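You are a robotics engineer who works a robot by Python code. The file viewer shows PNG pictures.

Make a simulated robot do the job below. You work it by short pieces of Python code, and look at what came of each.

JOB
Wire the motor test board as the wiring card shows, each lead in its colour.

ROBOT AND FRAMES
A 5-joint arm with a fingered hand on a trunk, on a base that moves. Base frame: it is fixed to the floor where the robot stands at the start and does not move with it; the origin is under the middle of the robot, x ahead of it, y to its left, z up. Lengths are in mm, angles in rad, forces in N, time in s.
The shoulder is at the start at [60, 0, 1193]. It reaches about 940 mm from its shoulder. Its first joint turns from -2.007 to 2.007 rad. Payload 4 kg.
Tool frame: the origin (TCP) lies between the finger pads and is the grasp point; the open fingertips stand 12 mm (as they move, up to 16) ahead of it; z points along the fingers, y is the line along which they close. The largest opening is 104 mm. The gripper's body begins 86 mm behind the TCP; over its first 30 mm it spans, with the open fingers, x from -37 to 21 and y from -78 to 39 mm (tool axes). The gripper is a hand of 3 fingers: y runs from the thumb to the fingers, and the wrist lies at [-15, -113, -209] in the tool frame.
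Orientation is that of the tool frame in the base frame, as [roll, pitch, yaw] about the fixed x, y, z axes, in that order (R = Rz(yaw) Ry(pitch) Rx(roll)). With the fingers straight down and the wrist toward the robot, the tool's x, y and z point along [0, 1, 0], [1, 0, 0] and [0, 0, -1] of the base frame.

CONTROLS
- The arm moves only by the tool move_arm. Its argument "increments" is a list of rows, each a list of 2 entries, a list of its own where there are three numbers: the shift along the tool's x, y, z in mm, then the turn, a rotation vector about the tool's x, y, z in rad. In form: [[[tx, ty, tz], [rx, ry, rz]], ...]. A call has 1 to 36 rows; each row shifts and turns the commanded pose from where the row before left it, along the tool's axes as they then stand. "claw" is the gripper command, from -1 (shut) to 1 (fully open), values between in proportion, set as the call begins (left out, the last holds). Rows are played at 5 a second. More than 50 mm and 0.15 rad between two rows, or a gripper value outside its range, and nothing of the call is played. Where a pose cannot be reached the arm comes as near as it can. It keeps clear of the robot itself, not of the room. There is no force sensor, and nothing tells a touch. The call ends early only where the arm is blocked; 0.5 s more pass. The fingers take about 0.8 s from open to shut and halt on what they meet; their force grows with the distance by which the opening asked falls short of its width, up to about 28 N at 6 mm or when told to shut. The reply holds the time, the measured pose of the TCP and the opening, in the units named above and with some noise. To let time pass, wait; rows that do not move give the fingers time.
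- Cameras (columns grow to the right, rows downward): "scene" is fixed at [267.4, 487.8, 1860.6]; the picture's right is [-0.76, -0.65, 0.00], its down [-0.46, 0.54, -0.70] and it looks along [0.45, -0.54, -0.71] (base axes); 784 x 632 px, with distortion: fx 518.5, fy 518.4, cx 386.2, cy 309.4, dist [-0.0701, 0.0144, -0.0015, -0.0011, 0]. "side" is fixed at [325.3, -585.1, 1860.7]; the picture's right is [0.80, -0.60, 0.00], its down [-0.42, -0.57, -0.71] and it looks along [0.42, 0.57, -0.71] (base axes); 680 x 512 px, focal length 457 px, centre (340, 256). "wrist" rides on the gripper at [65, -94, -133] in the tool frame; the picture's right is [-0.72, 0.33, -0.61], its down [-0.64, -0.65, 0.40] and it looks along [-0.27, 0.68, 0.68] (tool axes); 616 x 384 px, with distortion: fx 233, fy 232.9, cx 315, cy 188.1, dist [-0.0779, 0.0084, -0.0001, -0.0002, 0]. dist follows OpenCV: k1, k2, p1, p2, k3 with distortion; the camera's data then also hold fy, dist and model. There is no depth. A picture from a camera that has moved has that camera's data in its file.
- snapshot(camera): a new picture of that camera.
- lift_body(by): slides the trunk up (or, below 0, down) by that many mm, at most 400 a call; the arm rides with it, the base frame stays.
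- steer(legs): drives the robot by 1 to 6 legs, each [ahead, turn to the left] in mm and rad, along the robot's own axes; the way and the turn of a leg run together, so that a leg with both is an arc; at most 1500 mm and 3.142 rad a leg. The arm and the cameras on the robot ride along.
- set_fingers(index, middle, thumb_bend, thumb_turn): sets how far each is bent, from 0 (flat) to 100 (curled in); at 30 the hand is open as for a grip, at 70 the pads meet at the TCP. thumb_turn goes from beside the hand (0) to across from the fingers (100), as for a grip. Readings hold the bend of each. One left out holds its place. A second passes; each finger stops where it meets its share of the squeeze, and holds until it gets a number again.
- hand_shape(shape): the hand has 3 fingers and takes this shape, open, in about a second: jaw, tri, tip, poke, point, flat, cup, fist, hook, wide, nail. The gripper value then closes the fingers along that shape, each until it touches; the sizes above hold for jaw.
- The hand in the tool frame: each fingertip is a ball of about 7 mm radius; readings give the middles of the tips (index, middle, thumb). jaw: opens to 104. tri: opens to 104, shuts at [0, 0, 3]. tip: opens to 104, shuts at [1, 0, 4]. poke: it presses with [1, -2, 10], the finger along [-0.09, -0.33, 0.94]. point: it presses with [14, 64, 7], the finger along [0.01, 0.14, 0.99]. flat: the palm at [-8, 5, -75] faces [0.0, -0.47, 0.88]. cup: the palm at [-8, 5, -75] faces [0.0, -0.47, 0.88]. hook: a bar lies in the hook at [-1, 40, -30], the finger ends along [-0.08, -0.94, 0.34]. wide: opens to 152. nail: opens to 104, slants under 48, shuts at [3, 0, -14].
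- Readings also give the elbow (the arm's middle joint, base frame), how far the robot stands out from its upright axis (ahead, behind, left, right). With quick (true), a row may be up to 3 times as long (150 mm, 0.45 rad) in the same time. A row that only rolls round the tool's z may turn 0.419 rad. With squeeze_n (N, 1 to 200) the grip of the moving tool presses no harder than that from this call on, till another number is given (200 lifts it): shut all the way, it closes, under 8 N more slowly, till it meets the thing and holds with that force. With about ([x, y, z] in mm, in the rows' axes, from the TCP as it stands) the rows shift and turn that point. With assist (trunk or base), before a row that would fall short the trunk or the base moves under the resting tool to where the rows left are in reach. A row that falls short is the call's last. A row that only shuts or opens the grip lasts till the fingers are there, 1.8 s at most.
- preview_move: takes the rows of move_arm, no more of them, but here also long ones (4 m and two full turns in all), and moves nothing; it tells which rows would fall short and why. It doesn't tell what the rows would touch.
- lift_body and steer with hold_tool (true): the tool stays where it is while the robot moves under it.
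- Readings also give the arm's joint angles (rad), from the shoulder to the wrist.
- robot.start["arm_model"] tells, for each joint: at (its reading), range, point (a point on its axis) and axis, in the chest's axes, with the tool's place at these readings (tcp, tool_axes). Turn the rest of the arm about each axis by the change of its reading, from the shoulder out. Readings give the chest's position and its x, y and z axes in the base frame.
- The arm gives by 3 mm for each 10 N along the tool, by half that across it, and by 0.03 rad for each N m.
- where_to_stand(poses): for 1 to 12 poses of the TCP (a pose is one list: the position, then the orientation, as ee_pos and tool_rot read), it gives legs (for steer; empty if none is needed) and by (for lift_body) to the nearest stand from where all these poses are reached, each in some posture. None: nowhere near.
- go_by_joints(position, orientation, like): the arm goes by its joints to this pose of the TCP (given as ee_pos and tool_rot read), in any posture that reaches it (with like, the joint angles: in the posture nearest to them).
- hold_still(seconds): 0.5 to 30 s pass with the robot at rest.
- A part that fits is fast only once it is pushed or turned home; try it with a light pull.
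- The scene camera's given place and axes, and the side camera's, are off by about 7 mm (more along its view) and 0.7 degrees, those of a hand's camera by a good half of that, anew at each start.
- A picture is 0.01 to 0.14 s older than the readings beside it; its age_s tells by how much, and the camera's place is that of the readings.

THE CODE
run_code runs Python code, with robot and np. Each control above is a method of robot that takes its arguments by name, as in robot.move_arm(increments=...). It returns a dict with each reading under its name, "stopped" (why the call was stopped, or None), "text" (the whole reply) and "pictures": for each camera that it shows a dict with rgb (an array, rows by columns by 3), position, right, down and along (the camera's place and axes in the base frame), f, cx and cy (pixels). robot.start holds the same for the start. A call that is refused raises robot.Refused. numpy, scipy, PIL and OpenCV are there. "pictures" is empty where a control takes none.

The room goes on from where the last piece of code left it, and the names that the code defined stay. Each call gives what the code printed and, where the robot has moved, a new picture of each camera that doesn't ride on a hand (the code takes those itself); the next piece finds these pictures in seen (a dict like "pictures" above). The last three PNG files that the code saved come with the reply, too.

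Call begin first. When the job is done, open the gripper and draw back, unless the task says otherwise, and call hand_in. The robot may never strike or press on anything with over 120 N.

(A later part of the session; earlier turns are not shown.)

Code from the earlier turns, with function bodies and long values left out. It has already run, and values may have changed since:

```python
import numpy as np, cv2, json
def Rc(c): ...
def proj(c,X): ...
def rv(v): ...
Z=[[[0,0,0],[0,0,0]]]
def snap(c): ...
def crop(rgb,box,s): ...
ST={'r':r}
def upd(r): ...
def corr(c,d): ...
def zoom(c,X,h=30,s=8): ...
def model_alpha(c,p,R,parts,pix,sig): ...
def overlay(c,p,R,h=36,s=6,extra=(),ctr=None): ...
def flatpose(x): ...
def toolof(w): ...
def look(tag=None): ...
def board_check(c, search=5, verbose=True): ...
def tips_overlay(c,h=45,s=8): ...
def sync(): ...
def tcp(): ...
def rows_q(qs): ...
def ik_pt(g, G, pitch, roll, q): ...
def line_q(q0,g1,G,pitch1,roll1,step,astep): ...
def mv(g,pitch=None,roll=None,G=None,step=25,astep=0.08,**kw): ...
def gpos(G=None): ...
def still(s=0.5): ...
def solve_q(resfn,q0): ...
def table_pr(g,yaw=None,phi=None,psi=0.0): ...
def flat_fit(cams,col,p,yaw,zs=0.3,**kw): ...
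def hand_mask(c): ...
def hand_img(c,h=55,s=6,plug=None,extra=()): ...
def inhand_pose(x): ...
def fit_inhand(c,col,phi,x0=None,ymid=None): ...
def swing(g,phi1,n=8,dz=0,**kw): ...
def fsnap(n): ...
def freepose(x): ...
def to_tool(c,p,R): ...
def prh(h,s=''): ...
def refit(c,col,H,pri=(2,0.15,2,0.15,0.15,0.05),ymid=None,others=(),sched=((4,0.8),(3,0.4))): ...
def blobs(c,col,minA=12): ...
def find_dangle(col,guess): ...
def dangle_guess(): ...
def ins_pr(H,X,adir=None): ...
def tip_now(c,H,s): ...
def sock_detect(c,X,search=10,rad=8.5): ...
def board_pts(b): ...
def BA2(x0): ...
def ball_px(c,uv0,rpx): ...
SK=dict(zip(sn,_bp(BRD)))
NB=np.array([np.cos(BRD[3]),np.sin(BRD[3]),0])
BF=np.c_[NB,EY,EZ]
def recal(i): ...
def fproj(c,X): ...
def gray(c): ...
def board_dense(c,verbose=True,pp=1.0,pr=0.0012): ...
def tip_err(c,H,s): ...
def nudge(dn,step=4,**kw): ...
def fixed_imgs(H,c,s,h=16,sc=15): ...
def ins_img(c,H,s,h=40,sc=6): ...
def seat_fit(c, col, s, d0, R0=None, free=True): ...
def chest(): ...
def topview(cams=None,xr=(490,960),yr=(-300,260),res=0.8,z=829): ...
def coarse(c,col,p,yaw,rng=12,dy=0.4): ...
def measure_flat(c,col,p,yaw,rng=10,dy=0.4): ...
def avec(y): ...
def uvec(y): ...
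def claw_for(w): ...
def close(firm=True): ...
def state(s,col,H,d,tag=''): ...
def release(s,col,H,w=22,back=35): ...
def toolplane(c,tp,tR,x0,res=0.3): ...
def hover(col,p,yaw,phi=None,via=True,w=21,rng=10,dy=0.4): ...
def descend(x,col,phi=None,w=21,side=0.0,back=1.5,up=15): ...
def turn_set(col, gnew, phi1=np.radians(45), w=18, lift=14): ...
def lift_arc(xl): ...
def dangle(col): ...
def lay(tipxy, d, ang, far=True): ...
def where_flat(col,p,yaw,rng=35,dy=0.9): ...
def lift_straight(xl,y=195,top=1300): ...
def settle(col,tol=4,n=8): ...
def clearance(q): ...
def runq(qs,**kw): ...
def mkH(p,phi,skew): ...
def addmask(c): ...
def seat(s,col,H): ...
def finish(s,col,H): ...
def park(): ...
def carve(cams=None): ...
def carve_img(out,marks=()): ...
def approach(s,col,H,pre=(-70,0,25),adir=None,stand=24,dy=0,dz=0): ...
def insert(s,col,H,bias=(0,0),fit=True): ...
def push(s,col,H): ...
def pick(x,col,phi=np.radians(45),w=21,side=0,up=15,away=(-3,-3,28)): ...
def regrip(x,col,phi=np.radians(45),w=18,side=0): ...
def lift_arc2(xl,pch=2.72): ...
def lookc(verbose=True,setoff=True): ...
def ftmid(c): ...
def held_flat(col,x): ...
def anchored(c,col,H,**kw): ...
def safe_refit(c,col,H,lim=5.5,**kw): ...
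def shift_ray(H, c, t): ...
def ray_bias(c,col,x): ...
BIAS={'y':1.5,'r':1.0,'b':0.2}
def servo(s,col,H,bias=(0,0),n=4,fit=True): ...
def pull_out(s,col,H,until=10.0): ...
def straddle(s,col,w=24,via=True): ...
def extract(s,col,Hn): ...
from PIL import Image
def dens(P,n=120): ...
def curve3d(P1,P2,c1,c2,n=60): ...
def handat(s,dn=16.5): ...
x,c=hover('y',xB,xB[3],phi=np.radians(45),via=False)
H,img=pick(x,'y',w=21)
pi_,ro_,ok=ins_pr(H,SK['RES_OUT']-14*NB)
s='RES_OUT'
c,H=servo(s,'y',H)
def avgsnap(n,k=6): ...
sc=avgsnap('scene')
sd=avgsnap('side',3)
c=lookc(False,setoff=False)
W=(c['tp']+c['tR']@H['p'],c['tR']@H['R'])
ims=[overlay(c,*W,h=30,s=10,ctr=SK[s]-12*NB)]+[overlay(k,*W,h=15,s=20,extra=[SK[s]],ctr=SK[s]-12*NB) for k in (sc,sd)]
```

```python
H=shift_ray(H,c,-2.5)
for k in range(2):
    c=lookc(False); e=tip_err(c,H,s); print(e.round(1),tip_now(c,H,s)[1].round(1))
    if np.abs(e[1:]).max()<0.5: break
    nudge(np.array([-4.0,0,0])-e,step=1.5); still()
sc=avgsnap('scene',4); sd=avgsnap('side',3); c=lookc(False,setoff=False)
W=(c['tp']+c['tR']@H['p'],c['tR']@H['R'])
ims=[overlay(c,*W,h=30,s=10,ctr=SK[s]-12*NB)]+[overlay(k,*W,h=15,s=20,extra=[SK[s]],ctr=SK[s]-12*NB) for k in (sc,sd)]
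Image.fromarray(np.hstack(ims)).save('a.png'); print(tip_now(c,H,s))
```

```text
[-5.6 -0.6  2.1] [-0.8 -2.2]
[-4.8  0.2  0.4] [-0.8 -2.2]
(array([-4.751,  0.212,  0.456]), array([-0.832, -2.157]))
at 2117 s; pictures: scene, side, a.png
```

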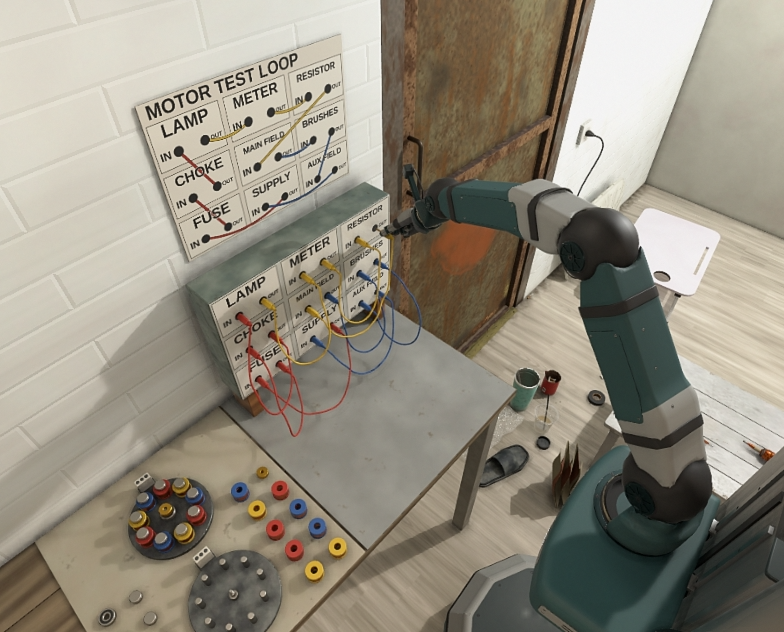

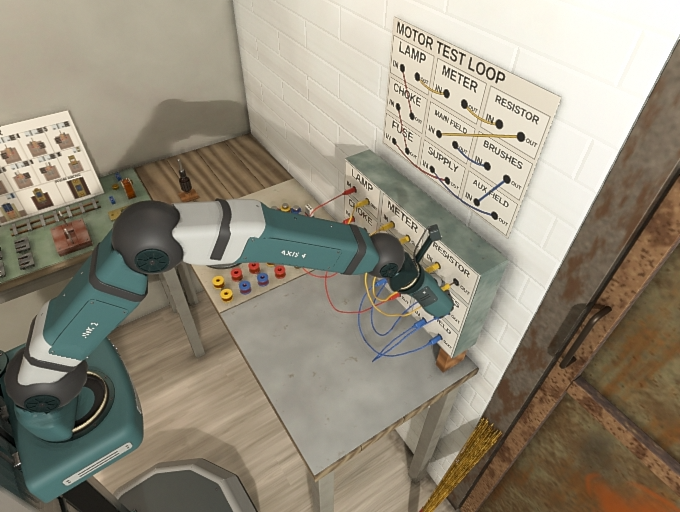

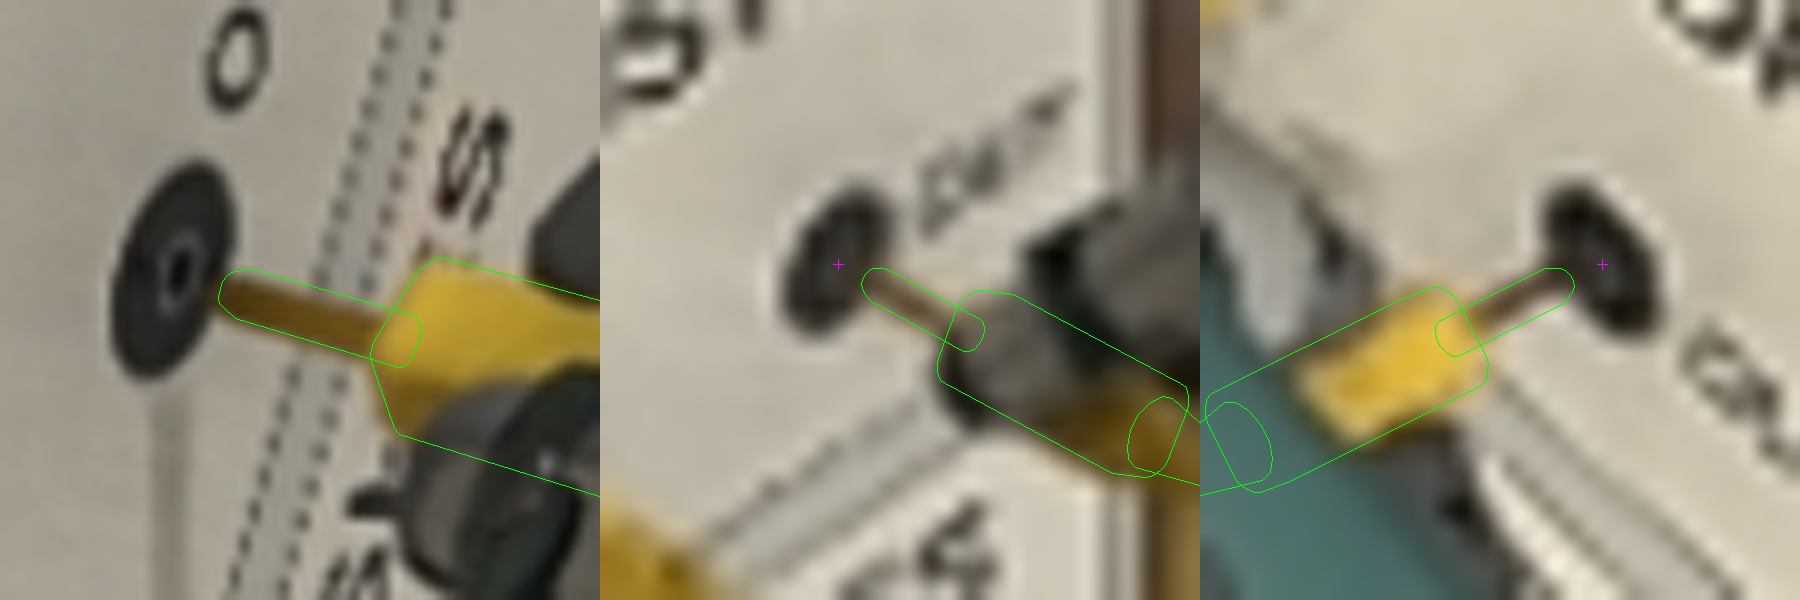

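```python
nudge([0,-0.5,-0.3],step=1); still(); c=lookc(False); print(tip_now(c,H,s))
res_,ims=seat(s,'y',H); Image.fromarray(np.hstack(ims)).save('a.png')
```

```text
(array([-3.936, -0.568,  0.315]), array([-0.801, -2.127]))
enter hand [ 3.2 -0.1  0.4] cmd [ 4.  -0.5  0.3] w 9.7 seat: depth 4.2 side -0.1 yaw -0.6 pitch -0.1 err 0.141
push hand [ 6.1 -0.7  0.7] cmd [ 8.  -0.4  0. ] w 8.0 seat: depth 6.1 side -0.5 yaw 1.8 pitch -0.1 err 0.128
push hand [ 9.3 -0.6 -0.3] cmd [12.5 -0.4 -0.3] w 8.0 seat: depth 9.1 side -0.5 yaw 1.4 pitch -0.1 err 0.113
push hand [11.7 -0.9  0.2] cmd [16.3 -0.3 -0.6] w 8.1 seat: depth 11.0 side -0.7 yaw 1.7 pitch -0.1 err 0.125
push hand [12.9 -0.9  0.5] cmd [18.7 -0.3 -0.7] w 7.9 seat: depth 12.8 side -0.8 yaw 1.4 pitch -0.1 err 0.144
circle hand [15.2 -0.6  0.3] cmd [18.7 -0.3 -0.7] w 7.9 seat: depth 16.9 side -0.8 yaw 1.3 pitch -0.0 err 0.164
home
at hand [15.1 -0.6  0.3] cmd [18.7 -0.3 -0.7] w 7.9 seat: depth 17.2 side -0.8 yaw 1.7 pitch -0.0 err 0.161
press hand [16.2 -0.7  0.5] cmd [20.7 -0.3 -0.8] w 7.9 seat: depth 18.4 side -1.0 yaw 0.8 pitch -0.1 err 0.152
pull hand [14.   0.3 -0.5] cmd [12.7 -0.4 -0.8] w 7.8 seat: depth 18.4 side -0.2 yaw -1.0 pitch -0.1 err 0.129
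press hand [15.9 -0.8 -0.2] cmd [19.7 -0.3 -0.8] w 8.2 seat: depth 18.3 side -0.7 yaw -0.0 pitch -0.1 err 0.123
seat: depth 17.7 side -0.4 yaw -0.6 pitch 0.3 err 0.107
seat: depth 17.0 side -0.1 yaw 0.1 pitch 0.6 err 0.130
RESULT RES_OUT done
at 2141 s; pictures: scene, side, a.png
```

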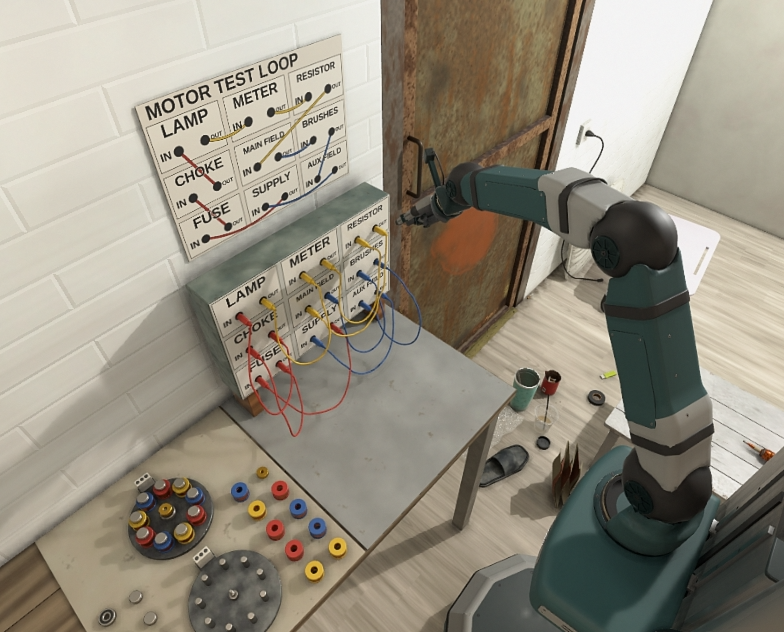

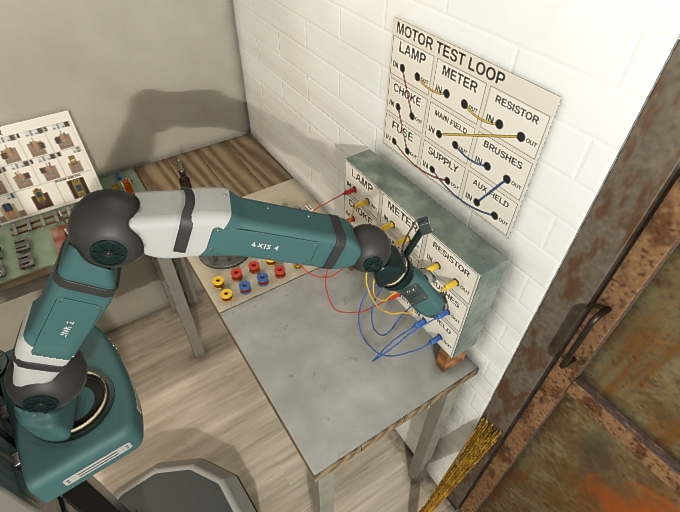

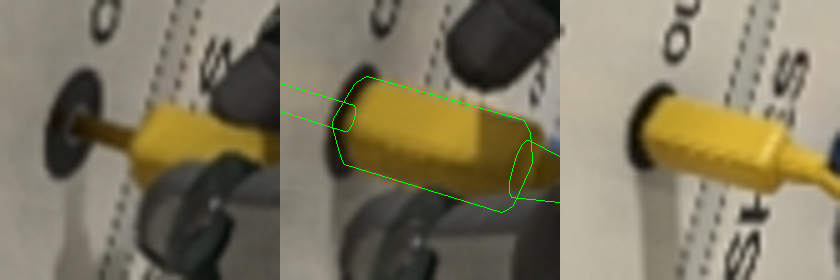

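```python
mv(gpos()+[-70,0,0],step=15)
views=[]
for g,pi_,ro_ in (((760,-230,1190),2.45,1.75),((770,-80,1190),2.5,1.95),((780,90,1190),2.6,2.15),((715,110,1060),2.45,1.7),((715,-40,1060),2.45,1.6),((705,-200,1060),2.4,1.5),((690,-200,960),2.3,1.2),((695,-40,950),2.3,1.3),((700,120,950),2.3,1.4)):
    try:
        mv(g,pi_,ro_,step=20); still(1); c=lookc(False); views.append(c); print(g,c['fix'],c['position'].round(0))
    except Exception as e: print(g,e)
COL={'LAMP_IN':'r','LAMP_OUT':'y','METER_IN':'y','METER_OUT':'y','RES_IN':'y','RES_OUT':'y','CHOKE_IN':'r','CHOKE_OUT':'r','MAIN_IN':'y','MAIN_OUT':'b','BRUSH_IN':'b','BRUSH_OUT':'b','FUSE_IN':'r','FUSE_OUT':'r','SUPPLY_IN':'b','SUPPLY_OUT':'r','AUX_IN':'b','AUX_OUT':'b'}
Image.fromarray(np.vstack([np.hstack([v['rgb'] for v in views[i:i+3]]) for i in range(0,len(views)-2,3)])).save('v.png')
```

```text
(760, -230, 1190) True [ 699. -224. 1355.]
(770, -80, 1190) True [ 711. -101. 1355.]
(780, 90, 1190) True [ 740.   45. 1355.]
(715, 110, 1060) True [ 660.   85. 1225.]
(715, -40, 1060) True [ 657.  -41. 1228.]
(705, -200, 1060) True [ 644. -176. 1226.]
(690, -200, 960) True [ 624. -151. 1114.]
(695, -40, 950) True [ 615.  -18. 1105.]
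(700, 120, 950) True [ 620.  109. 1108.]
at 2169 s; pictures: scene, side, v.png
```

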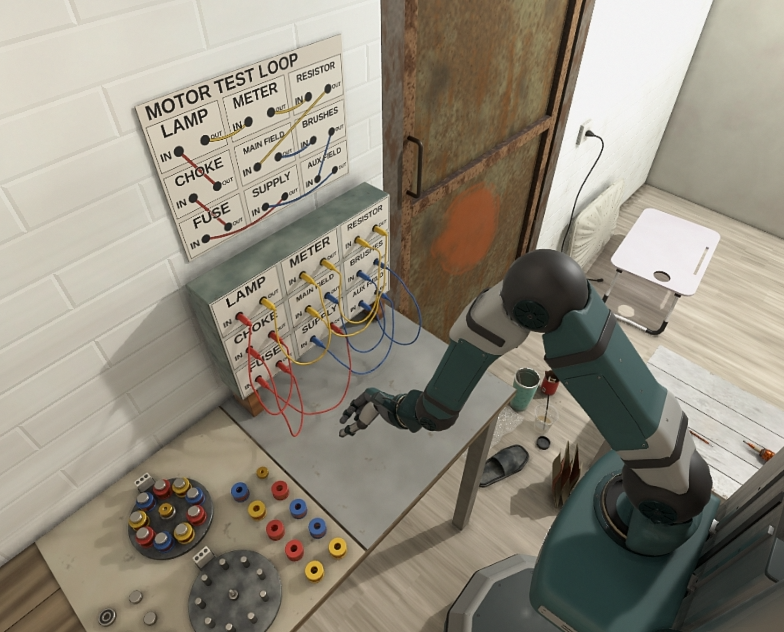

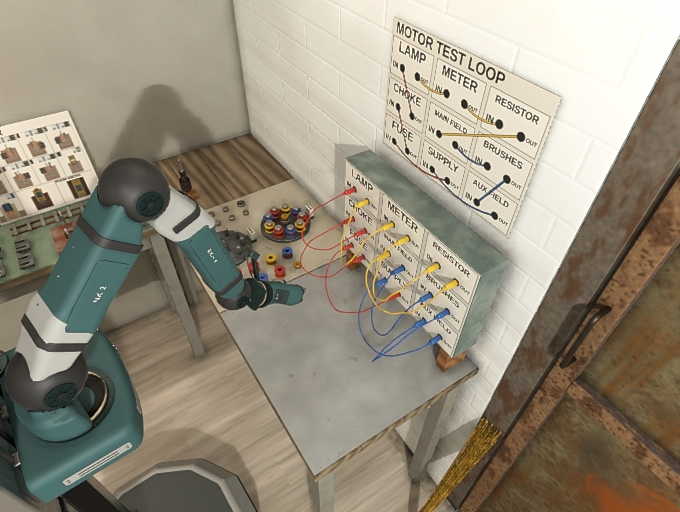

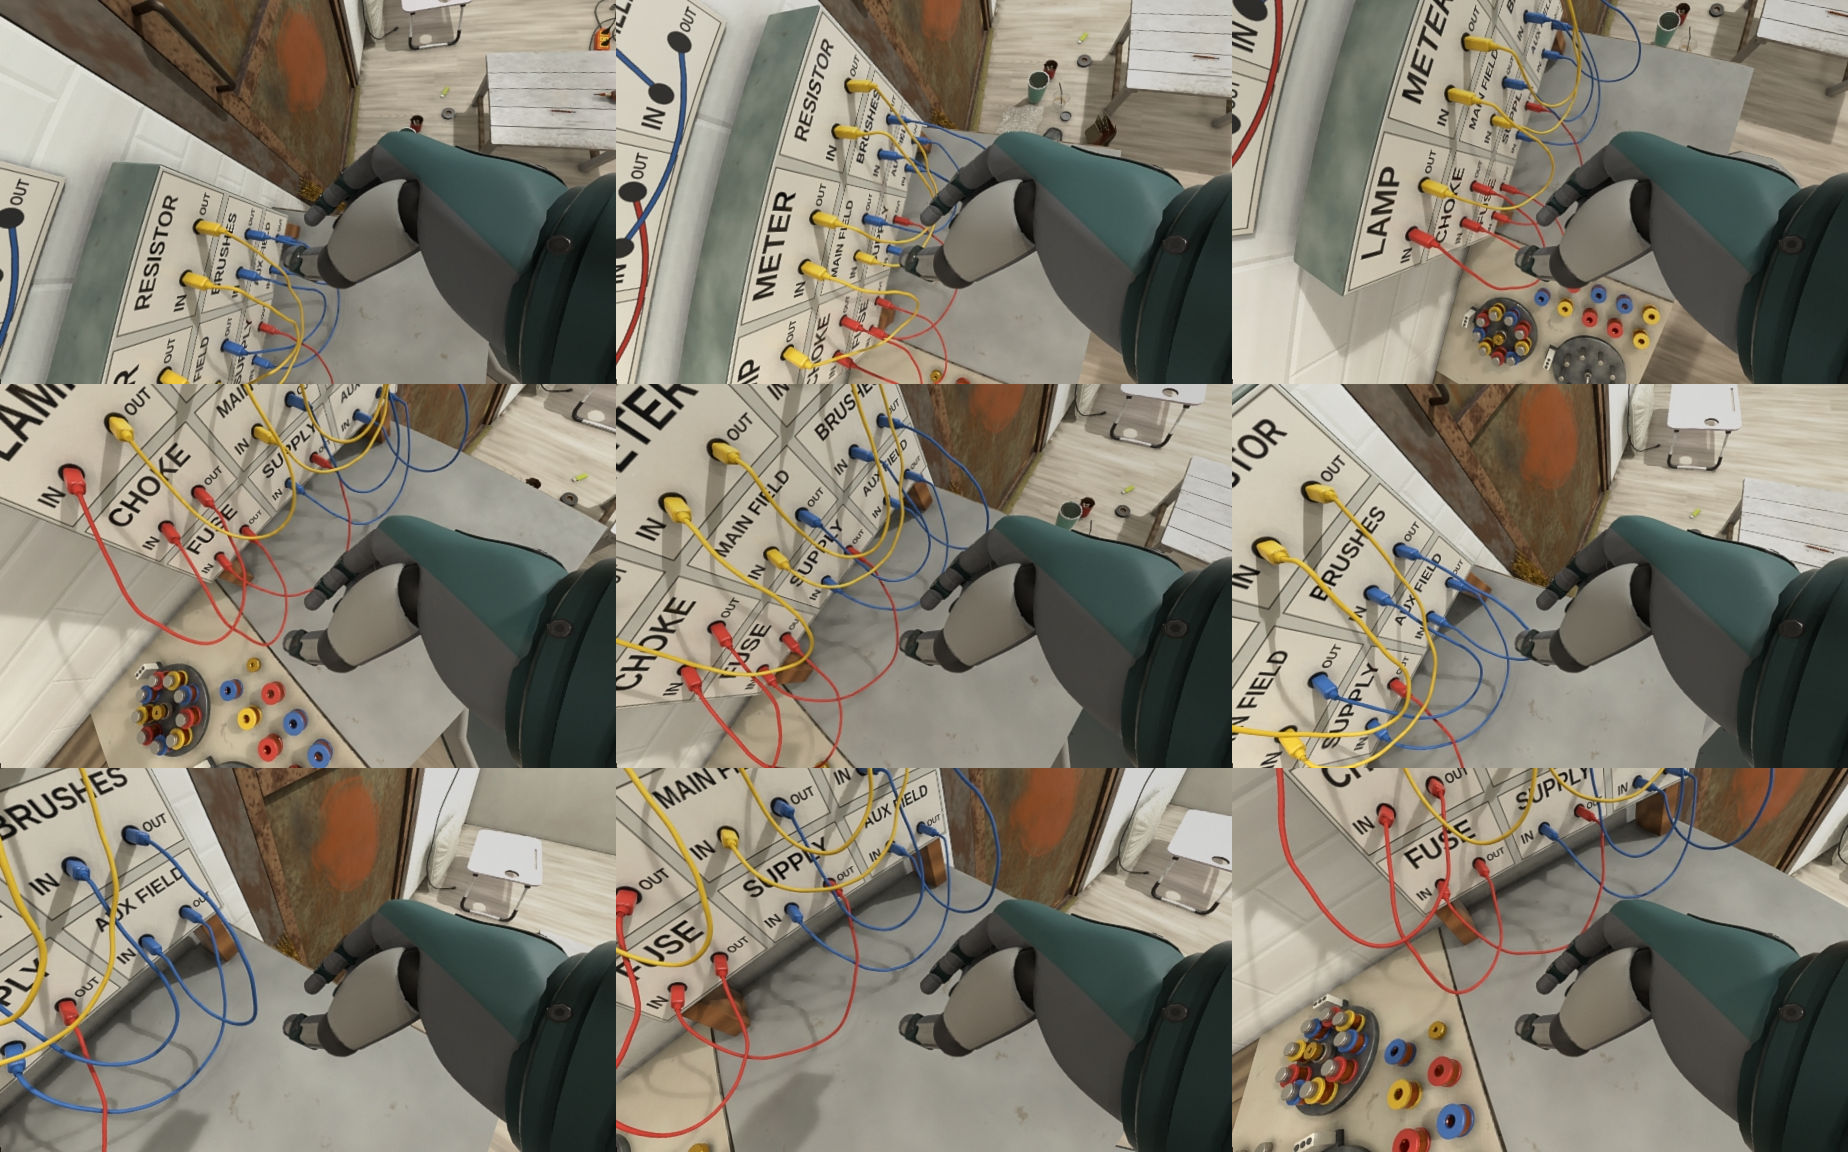

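```python
mv((700,120,1100),2.45,1.6,step=20); mv((760,130,1205),2.6,2.15,step=20)
for g,pi_,ro_ in (((845,130,1205),2.6,2.15),((840,30,1205),2.55,2.05),((835,-100,1205),2.5,1.95),((825,-200,1205),2.45,1.8)):
    try:
        mv(g,pi_,ro_,step=15); still(1); c=lookc(False); views.append(c); print(g,c['fix'],c['position'].round(0))
    except Exception as e: print(g,e)
mv((740,-180,1250),step=15)
import io,contextlib
tiles=[]
for s in SK:
    cand=[]
    for i,v in enumerate(views):
        uv=proj(v,SK[s]-14*NB); q_=(SK[s]-v['position'])@Rc(v)
        if q_[2]<50 or not(20<uv[0]<596 and 20<uv[1]<364): continue
        addmask(v); u0=proj(v,SK[s]); u1=proj(v,SK[s]-28*NB)
        if any(v['mask'][int(np.clip(u[1],0,383)),int(np.clip(u[0],0,615))] for u in (u0,uv,u1)): continue
        cand.append((np.linalg.norm(u0-u1),i))
    cand.sort(reverse=True); out=[]
    for L_,i in cand[:3]:
        with contextlib.redirect_stdout(io.StringIO()) as f_: x,W=seat_fit(views[i],COL[s],s,16.5,BF@rv([0.75,0,0]))
        out.append((float(f_.getvalue().split()[-1]),round(x[0],1),i,round(L_)))
    print(s,COL[s],out); b_=min(out[:2])
    h_=int(max(14,b_[3]*1.0)); im=cv2.resize(zoom(views[b_[2]],SK[s]-14*NB,h_,6)[0],(290,290),interpolation=cv2.INTER_AREA).copy()
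    cv2.putText(im,s,(4,20),cv2.FONT_HERSHEY_SIMPLEX,0.7,(255,0,255),2); tiles.append(im)
Image.fromarray(np.vstack([np.hstack(tiles[i:i+6]) for i in (0,6,12)])).save('m.png')
```

```text
(845, 130, 1205) True [ 808.   85. 1369.]
(840, 30, 1205) True [ 792.   -7. 1372.]
(835, -100, 1205) True [ 776. -119. 1370.]
(825, -200, 1205) True [ 761. -200. 1370.]
LAMP_IN r [(0.093, np.float64(17.0), 9, 24), (0.072, np.float64(16.9), 10, 23), (0.119, np.float64(16.4), 2, 22)]
LAMP_OUT y [(0.159, np.float64(17.6), 9, 25), (0.159, np.float64(17.7), 10, 23), (0.179, np.float64(17.1), 2, 22)]
METER_IN y [(0.137, np.float64(17.5), 9, 25), (0.138, np.float64(17.5), 10, 24), (0.153, np.float64(17.5), 11, 23)]
METER_OUT y [(0.159, np.float64(15.9), 12, 24), (0.142, np.float64(17.6), 10, 24), (0.143, np.float64(17.0), 11, 23)]
RES_IN y [(0.121, np.float64(17.9), 10, 24), (0.165, np.float64(17.2), 12, 23), (0.136, np.float64(18.0), 11, 23)]
RES_OUT y [(0.142, np.float64(17.7), 11, 22), (0.136, np.float64(16.9), 12, 22), (0.168, np.float64(17.4), 0, 19)]
CHOKE_IN r [(0.168, np.float64(17.3), 4, 19), (0.085, np.float64(16.8), 9, 18), (0.066, np.float64(16.8), 10, 18)]
CHOKE_OUT r [(0.282, np.float64(10.7), 9, 18), (0.265, np.float64(8.3), 11, 18), (0.152, np.float64(18.0), 4, 18)]
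MAIN_IN y [(0.237, np.float64(21.6), 5, 20), (0.089, np.float64(16.8), 9, 19), (0.109, np.float64(17.1), 11, 18)]
MAIN_OUT b [(0.081, np.float64(18.4), 9, 19), (0.062, np.float64(16.5), 12, 19), (0.106, np.float64(16.9), 5, 18)]
BRUSH_IN b [(0.261, np.float64(8.3), 10, 18), (0.2, np.float64(17.2), 11, 17), (0.053, np.float64(16.9), 0, 17)]
BRUSH_OUT b [(0.072, np.float64(17.9), 10, 18), (0.16, np.float64(44.5), 12, 17), (0.102, np.float64(22.8), 11, 17)]
FUSE_IN r [(0.162, np.float64(18.9), 7, 16), (0.25, np.float64(13.6), 4, 16), (0.352, np.float64(18.3), 11, 15)]
FUSE_OUT r [(0.177, np.float64(12.7), 4, 15), (0.252, np.float64(17.0), 11, 15), (0.171, np.float64(15.2), 9, 15)]
SUPPLY_IN b [(0.388, np.float64(16.1), 5, 17), (0.076, np.float64(16.8), 12, 15), (0.054, np.float64(17.4), 9, 15)]
SUPPLY_OUT r [(0.197, np.float64(18.7), 6, 16), (0.191, np.float64(18.6), 5, 16), (0.046, np.float64(16.8), 12, 15)]
AUX_IN b [(0.397, np.float64(17.0), 9, 15), (0.073, np.float64(14.5), 5, 15), (0.086, np.float64(20.4), 3, 14)]
AUX_OUT b [(0.282, np.float64(12.4), 5, 14), (0.338, np.float64(17.3), 10, 14), (0.264, np.float64(16.3), 2, 14)]
at 2187 s; pictures: scene, side, m.png
```

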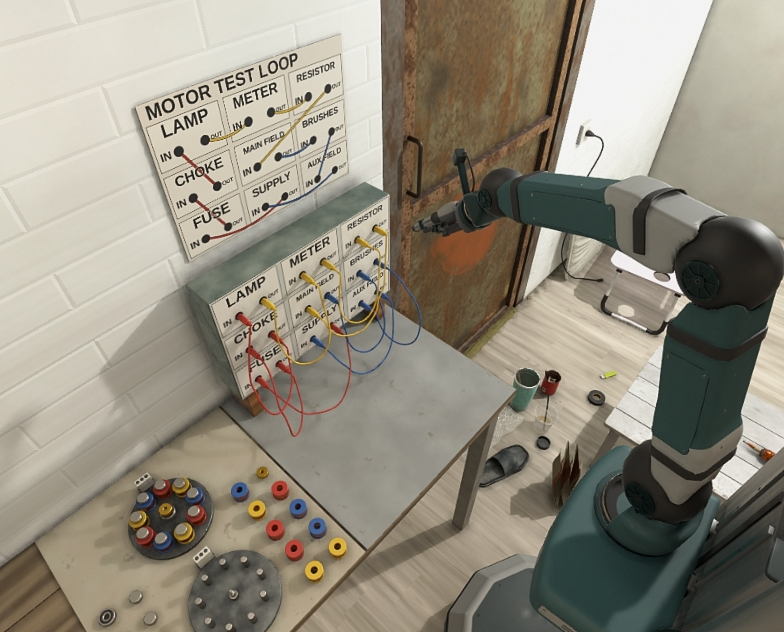

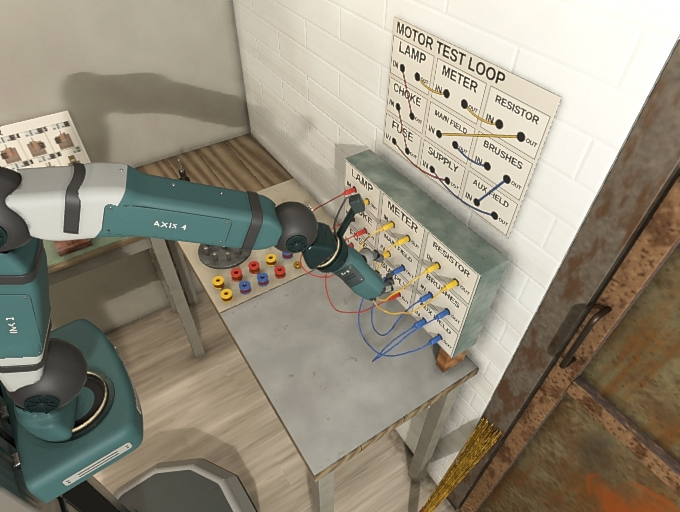

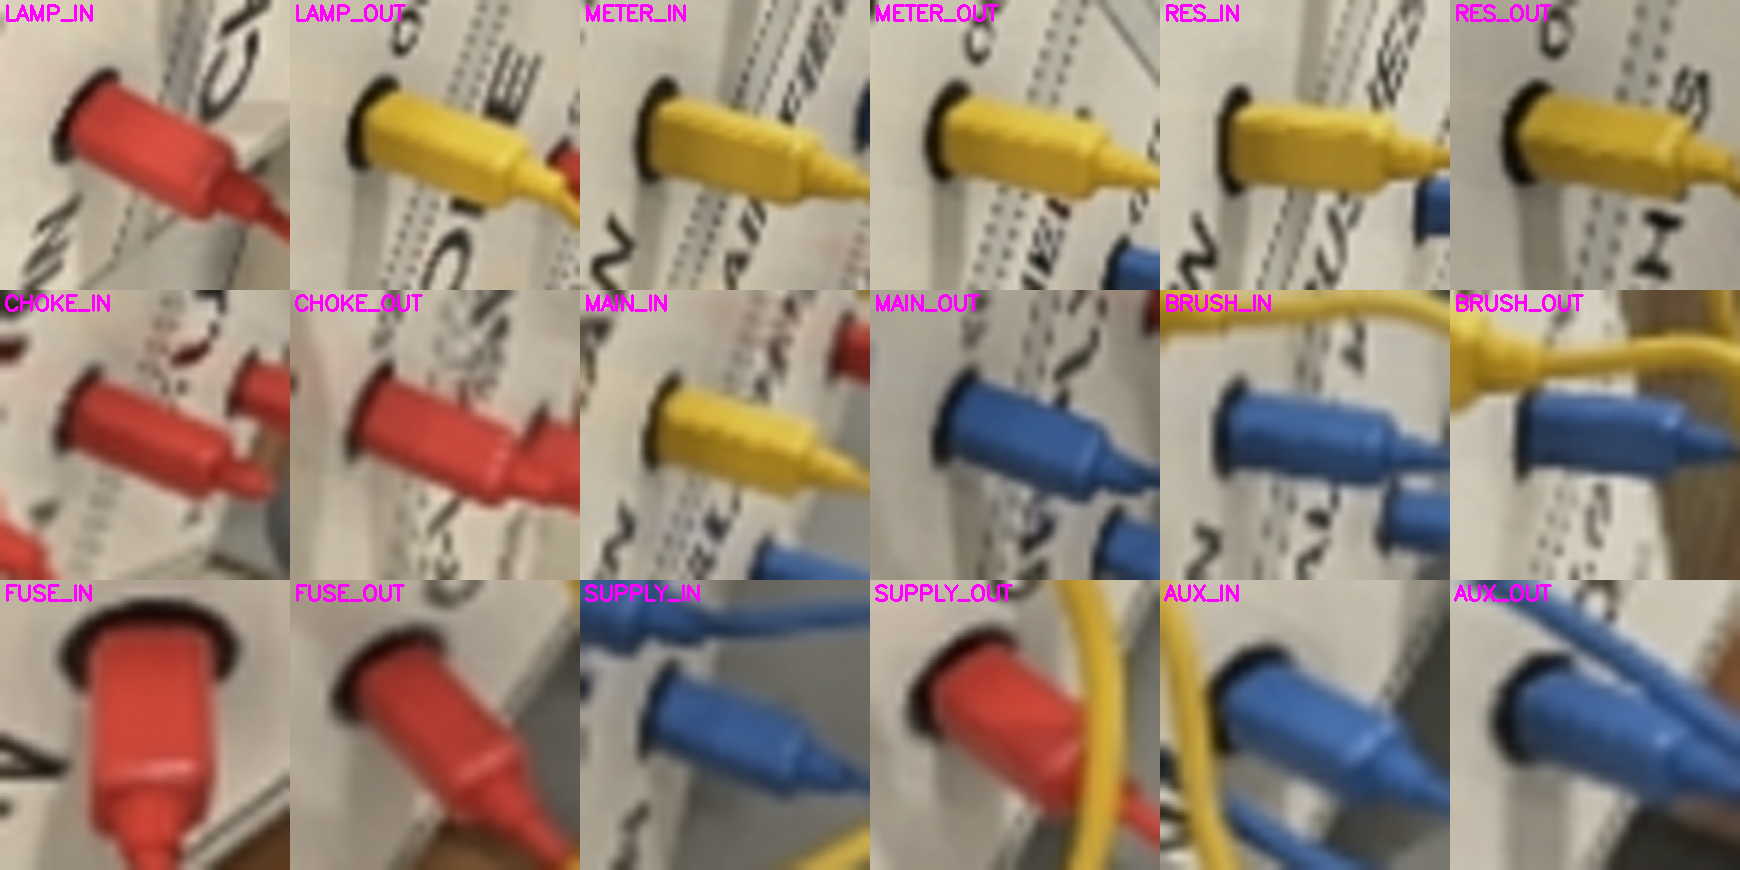

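```python
rows=[]
for i in (9,10,11,12):
    v=views[i]; r_=[]
    for s in ('FUSE_IN','FUSE_OUT','SUPPLY_IN','SUPPLY_OUT','AUX_IN','AUX_OUT'):
        im=zoom(v,SK[s]-14*NB,16,8)[0].copy(); cv2.putText(im,s,(4,20),cv2.FONT_HERSHEY_SIMPLEX,0.6,(255,0,255),2); r_.append(im)
    rows.append(np.hstack(r_))
Image.fromarray(np.vstack(rows)).save('m.png')
park()
sc=avgsnap('scene',3); sd=avgsnap('side',3)
Image.fromarray(np.hstack([crop(sc['rgb'],(125,25,435,445),3),cv2.resize(crop(sd['rgb'],(300,10,580,390),3),(928,1260))])).save('z.png')
```

```text
at 2195 s; pictures: scene, side, m.png, z.png
```

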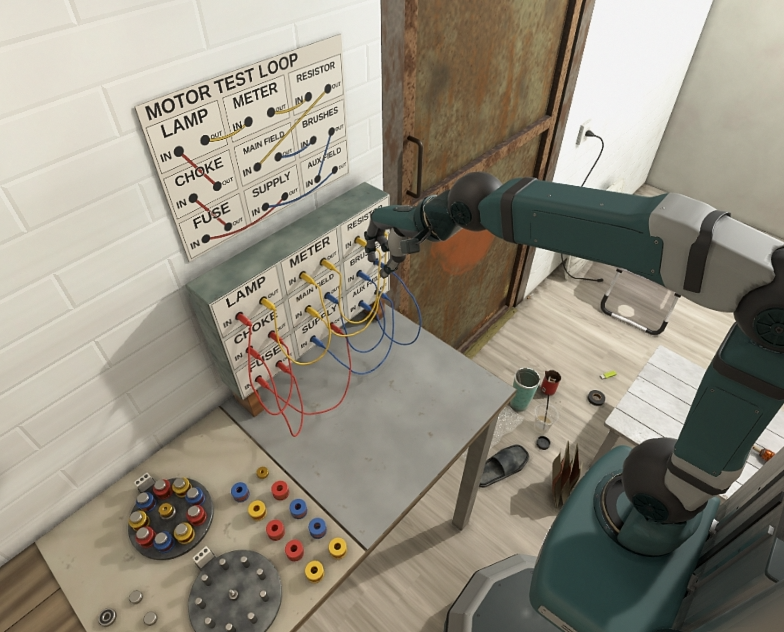

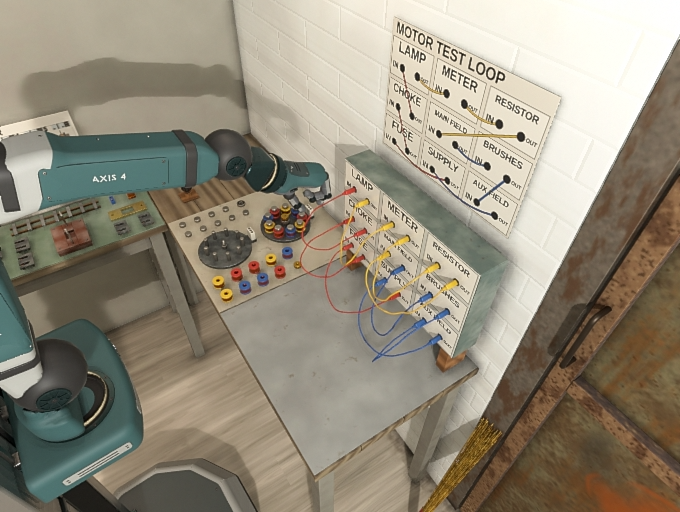

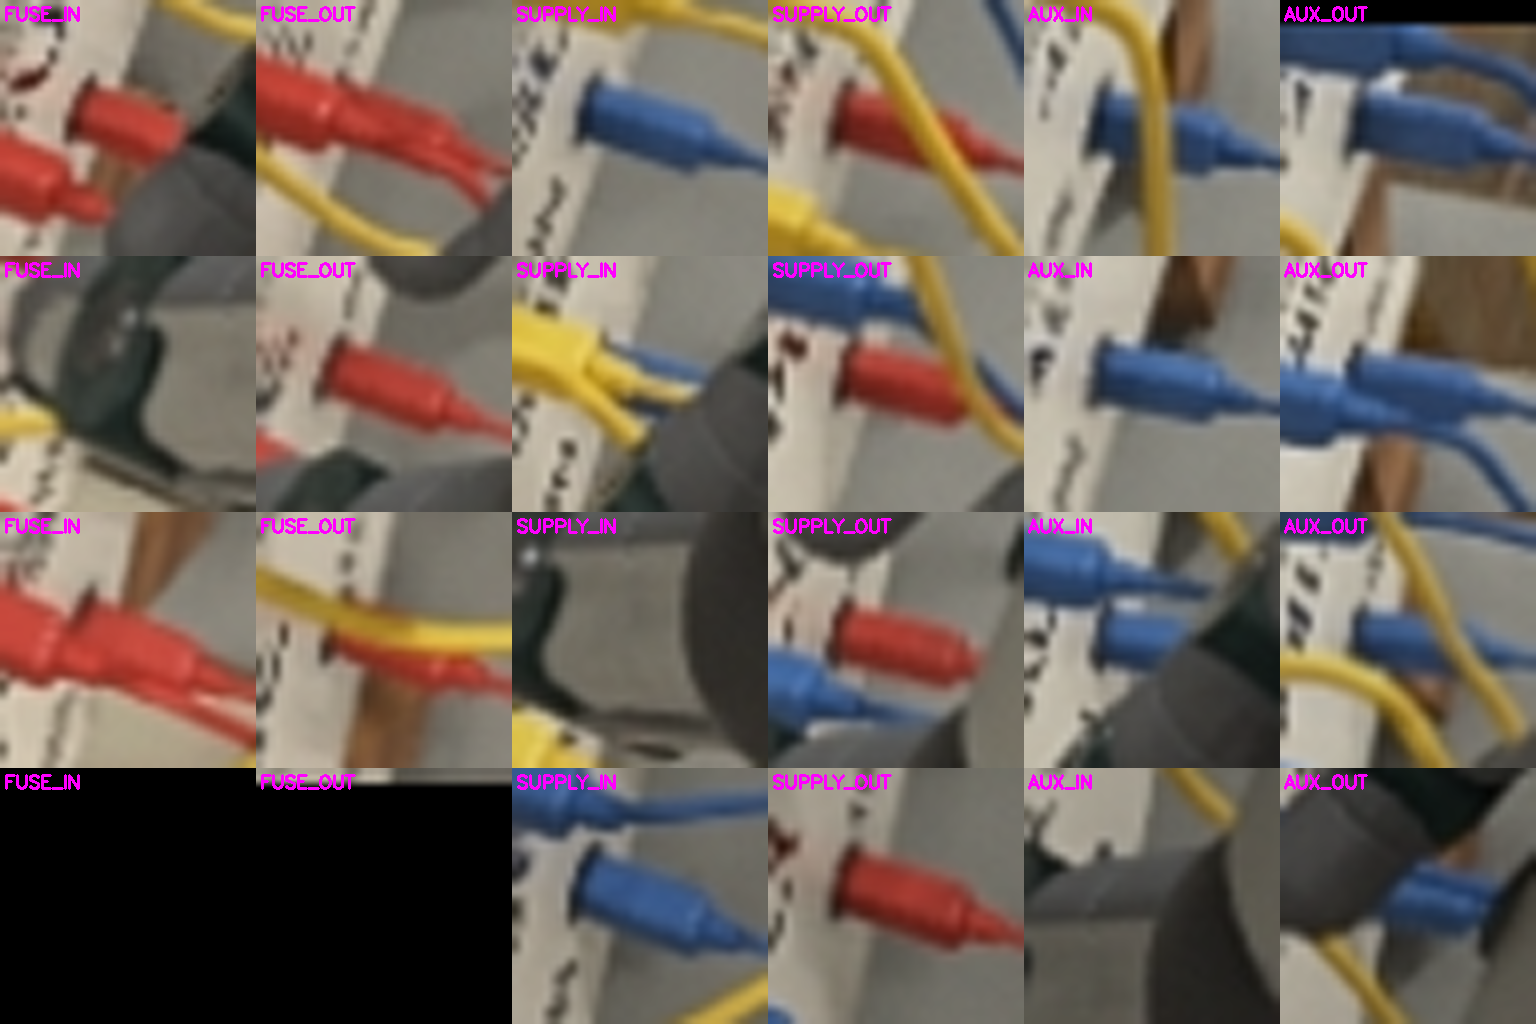

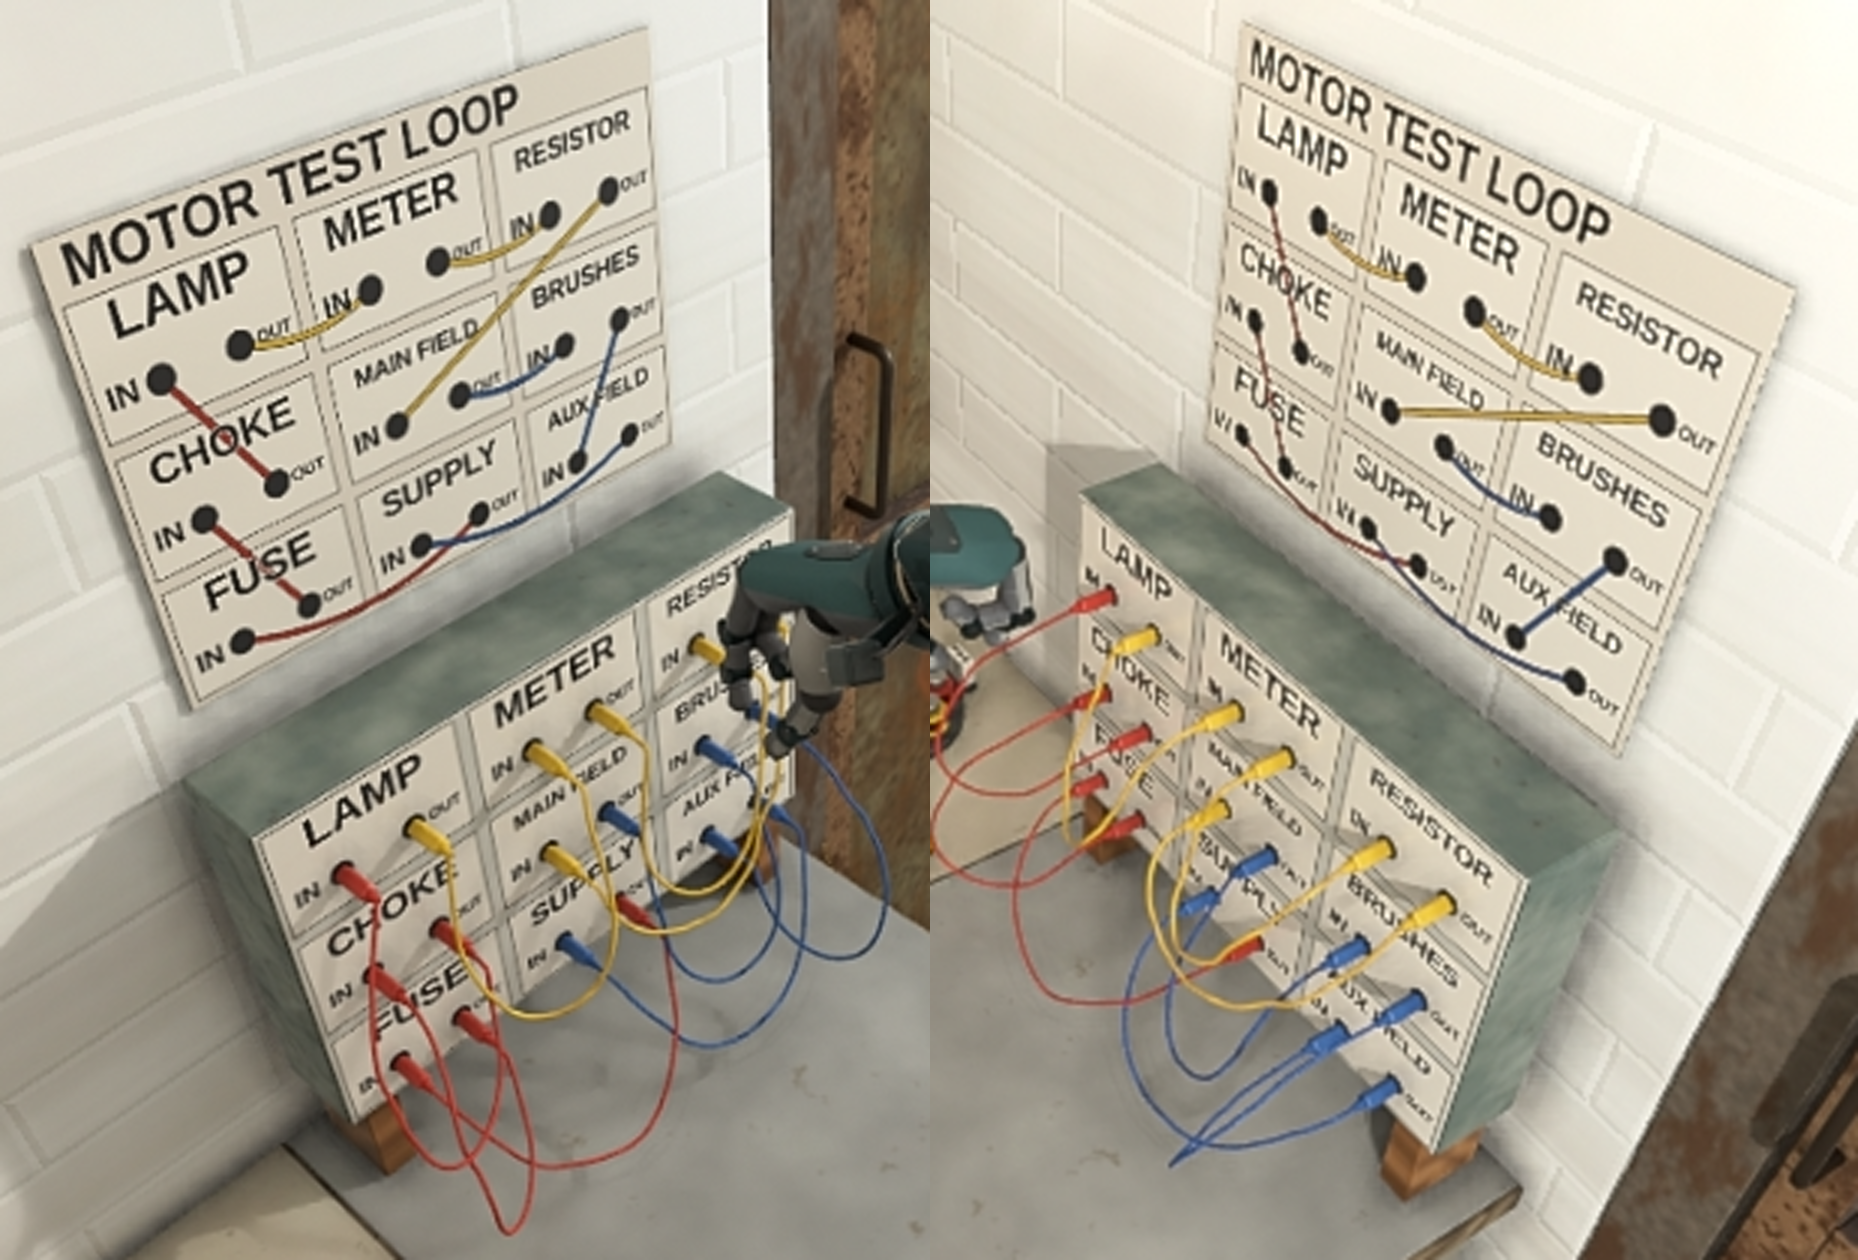

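```python
try: mv((640,-20,1330),2.3,0.3,step=20,claw=1)
except Exception as e: print(e); upd(robot.move_arm(increments=Z*5,claw=1))
still(3); print(ST['r']['width'],gpos())
p0=robot.start['pictures']; out=[]
for n in ('scene','side'):
    a=p0[n]['rgb']; b=snap(n)['rgb']; df=np.clip(np.abs(a.astype(int)-b.astype(int)).max(2)*3,0,255).astype(np.uint8)
    out.append(cv2.resize(np.hstack([a,b,np.dstack([df]*3)]),(1950,520 if n=='scene' else 490)))
Image.fromarray(np.vstack(out)).save('d.png')
```

```text
93.1 [ 640.  -20. 1330.]
at 2200 s; pictures: scene, side, d.png
```

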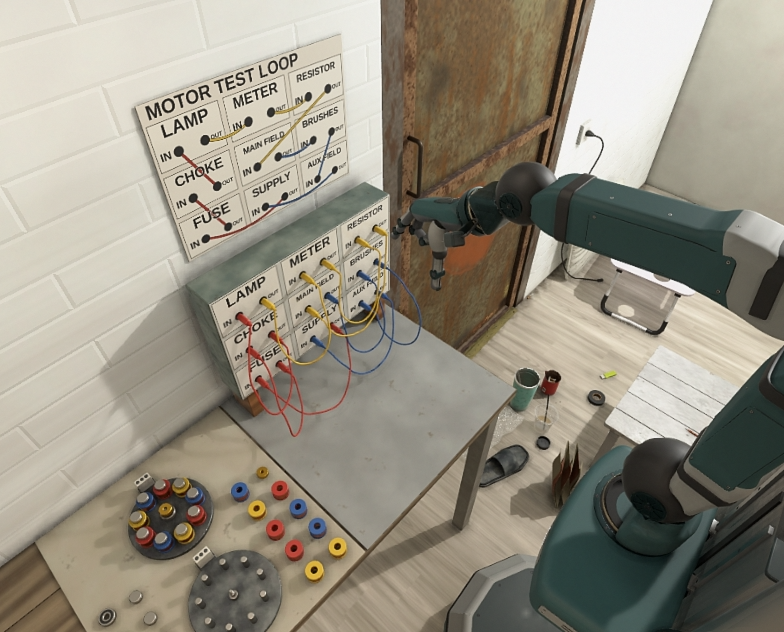

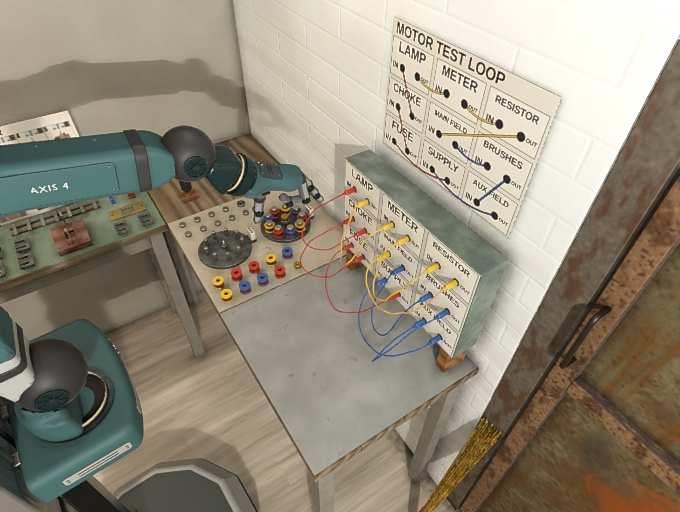

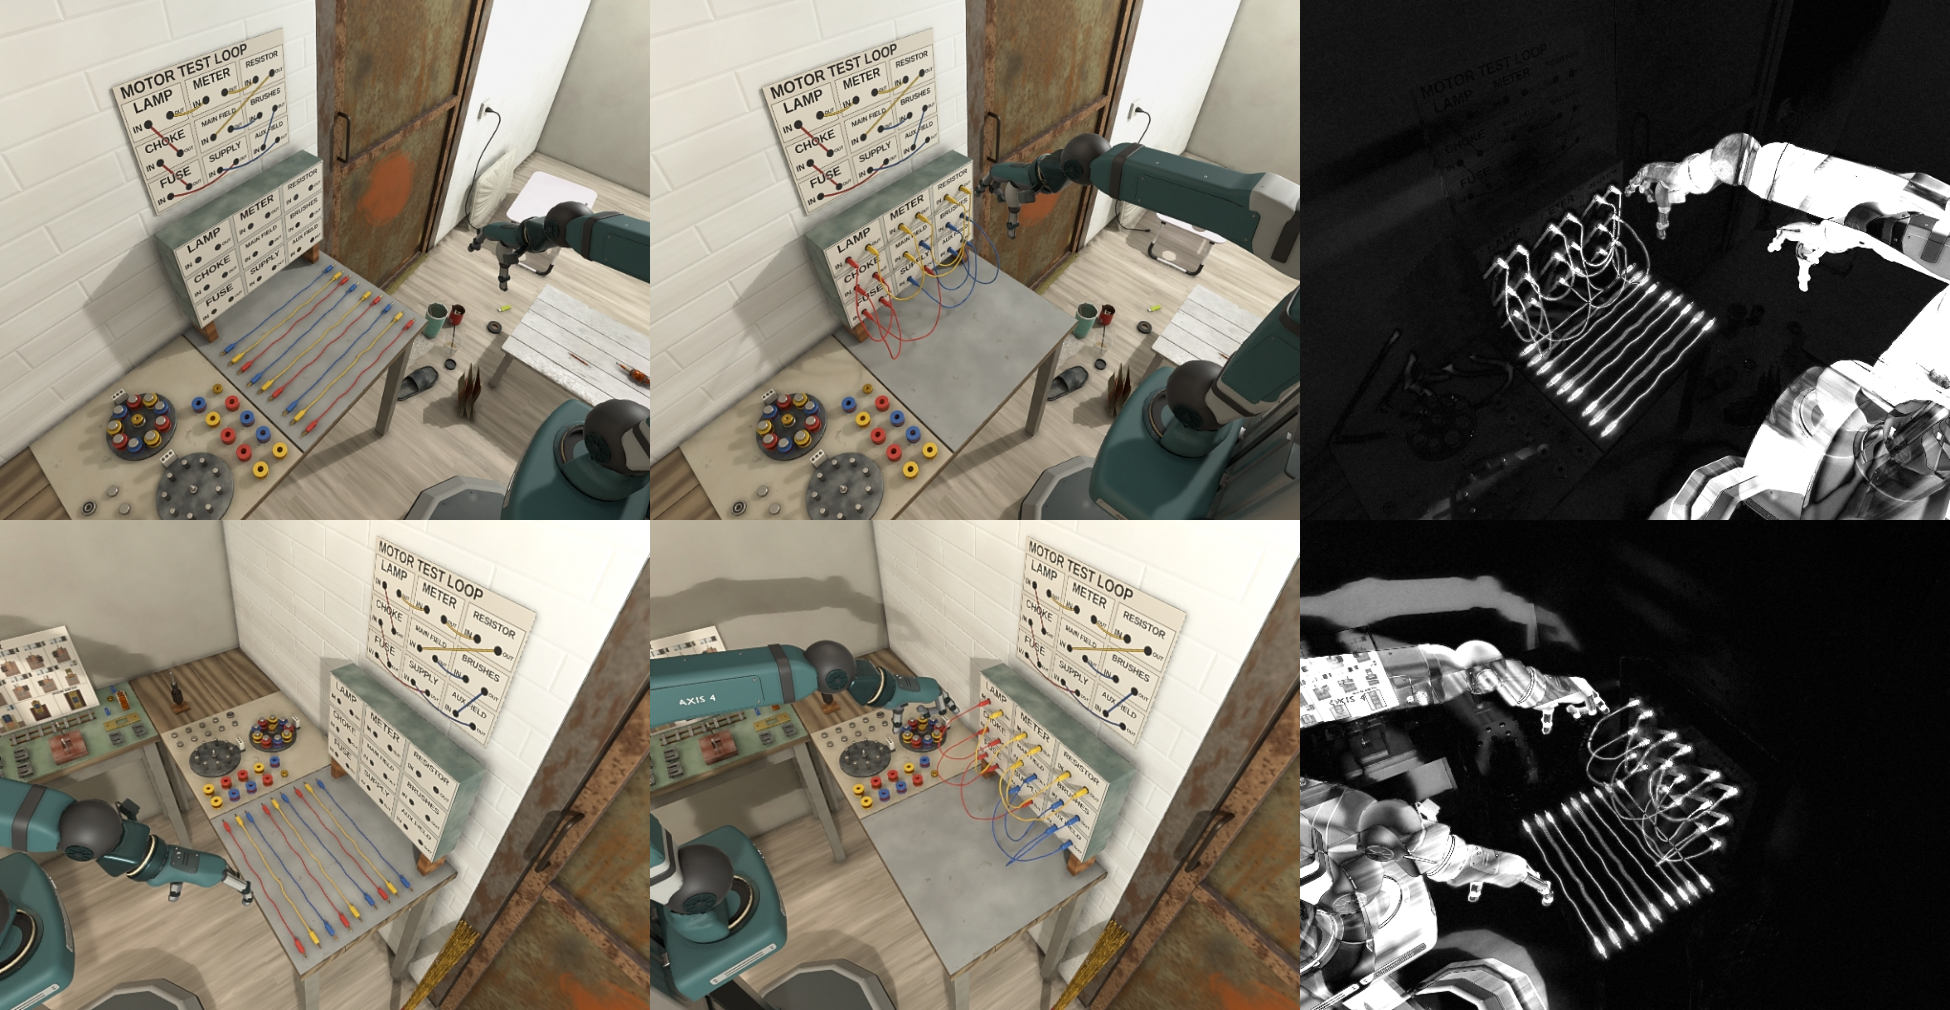

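Request:
hand_in()

```text
Handed in.
```

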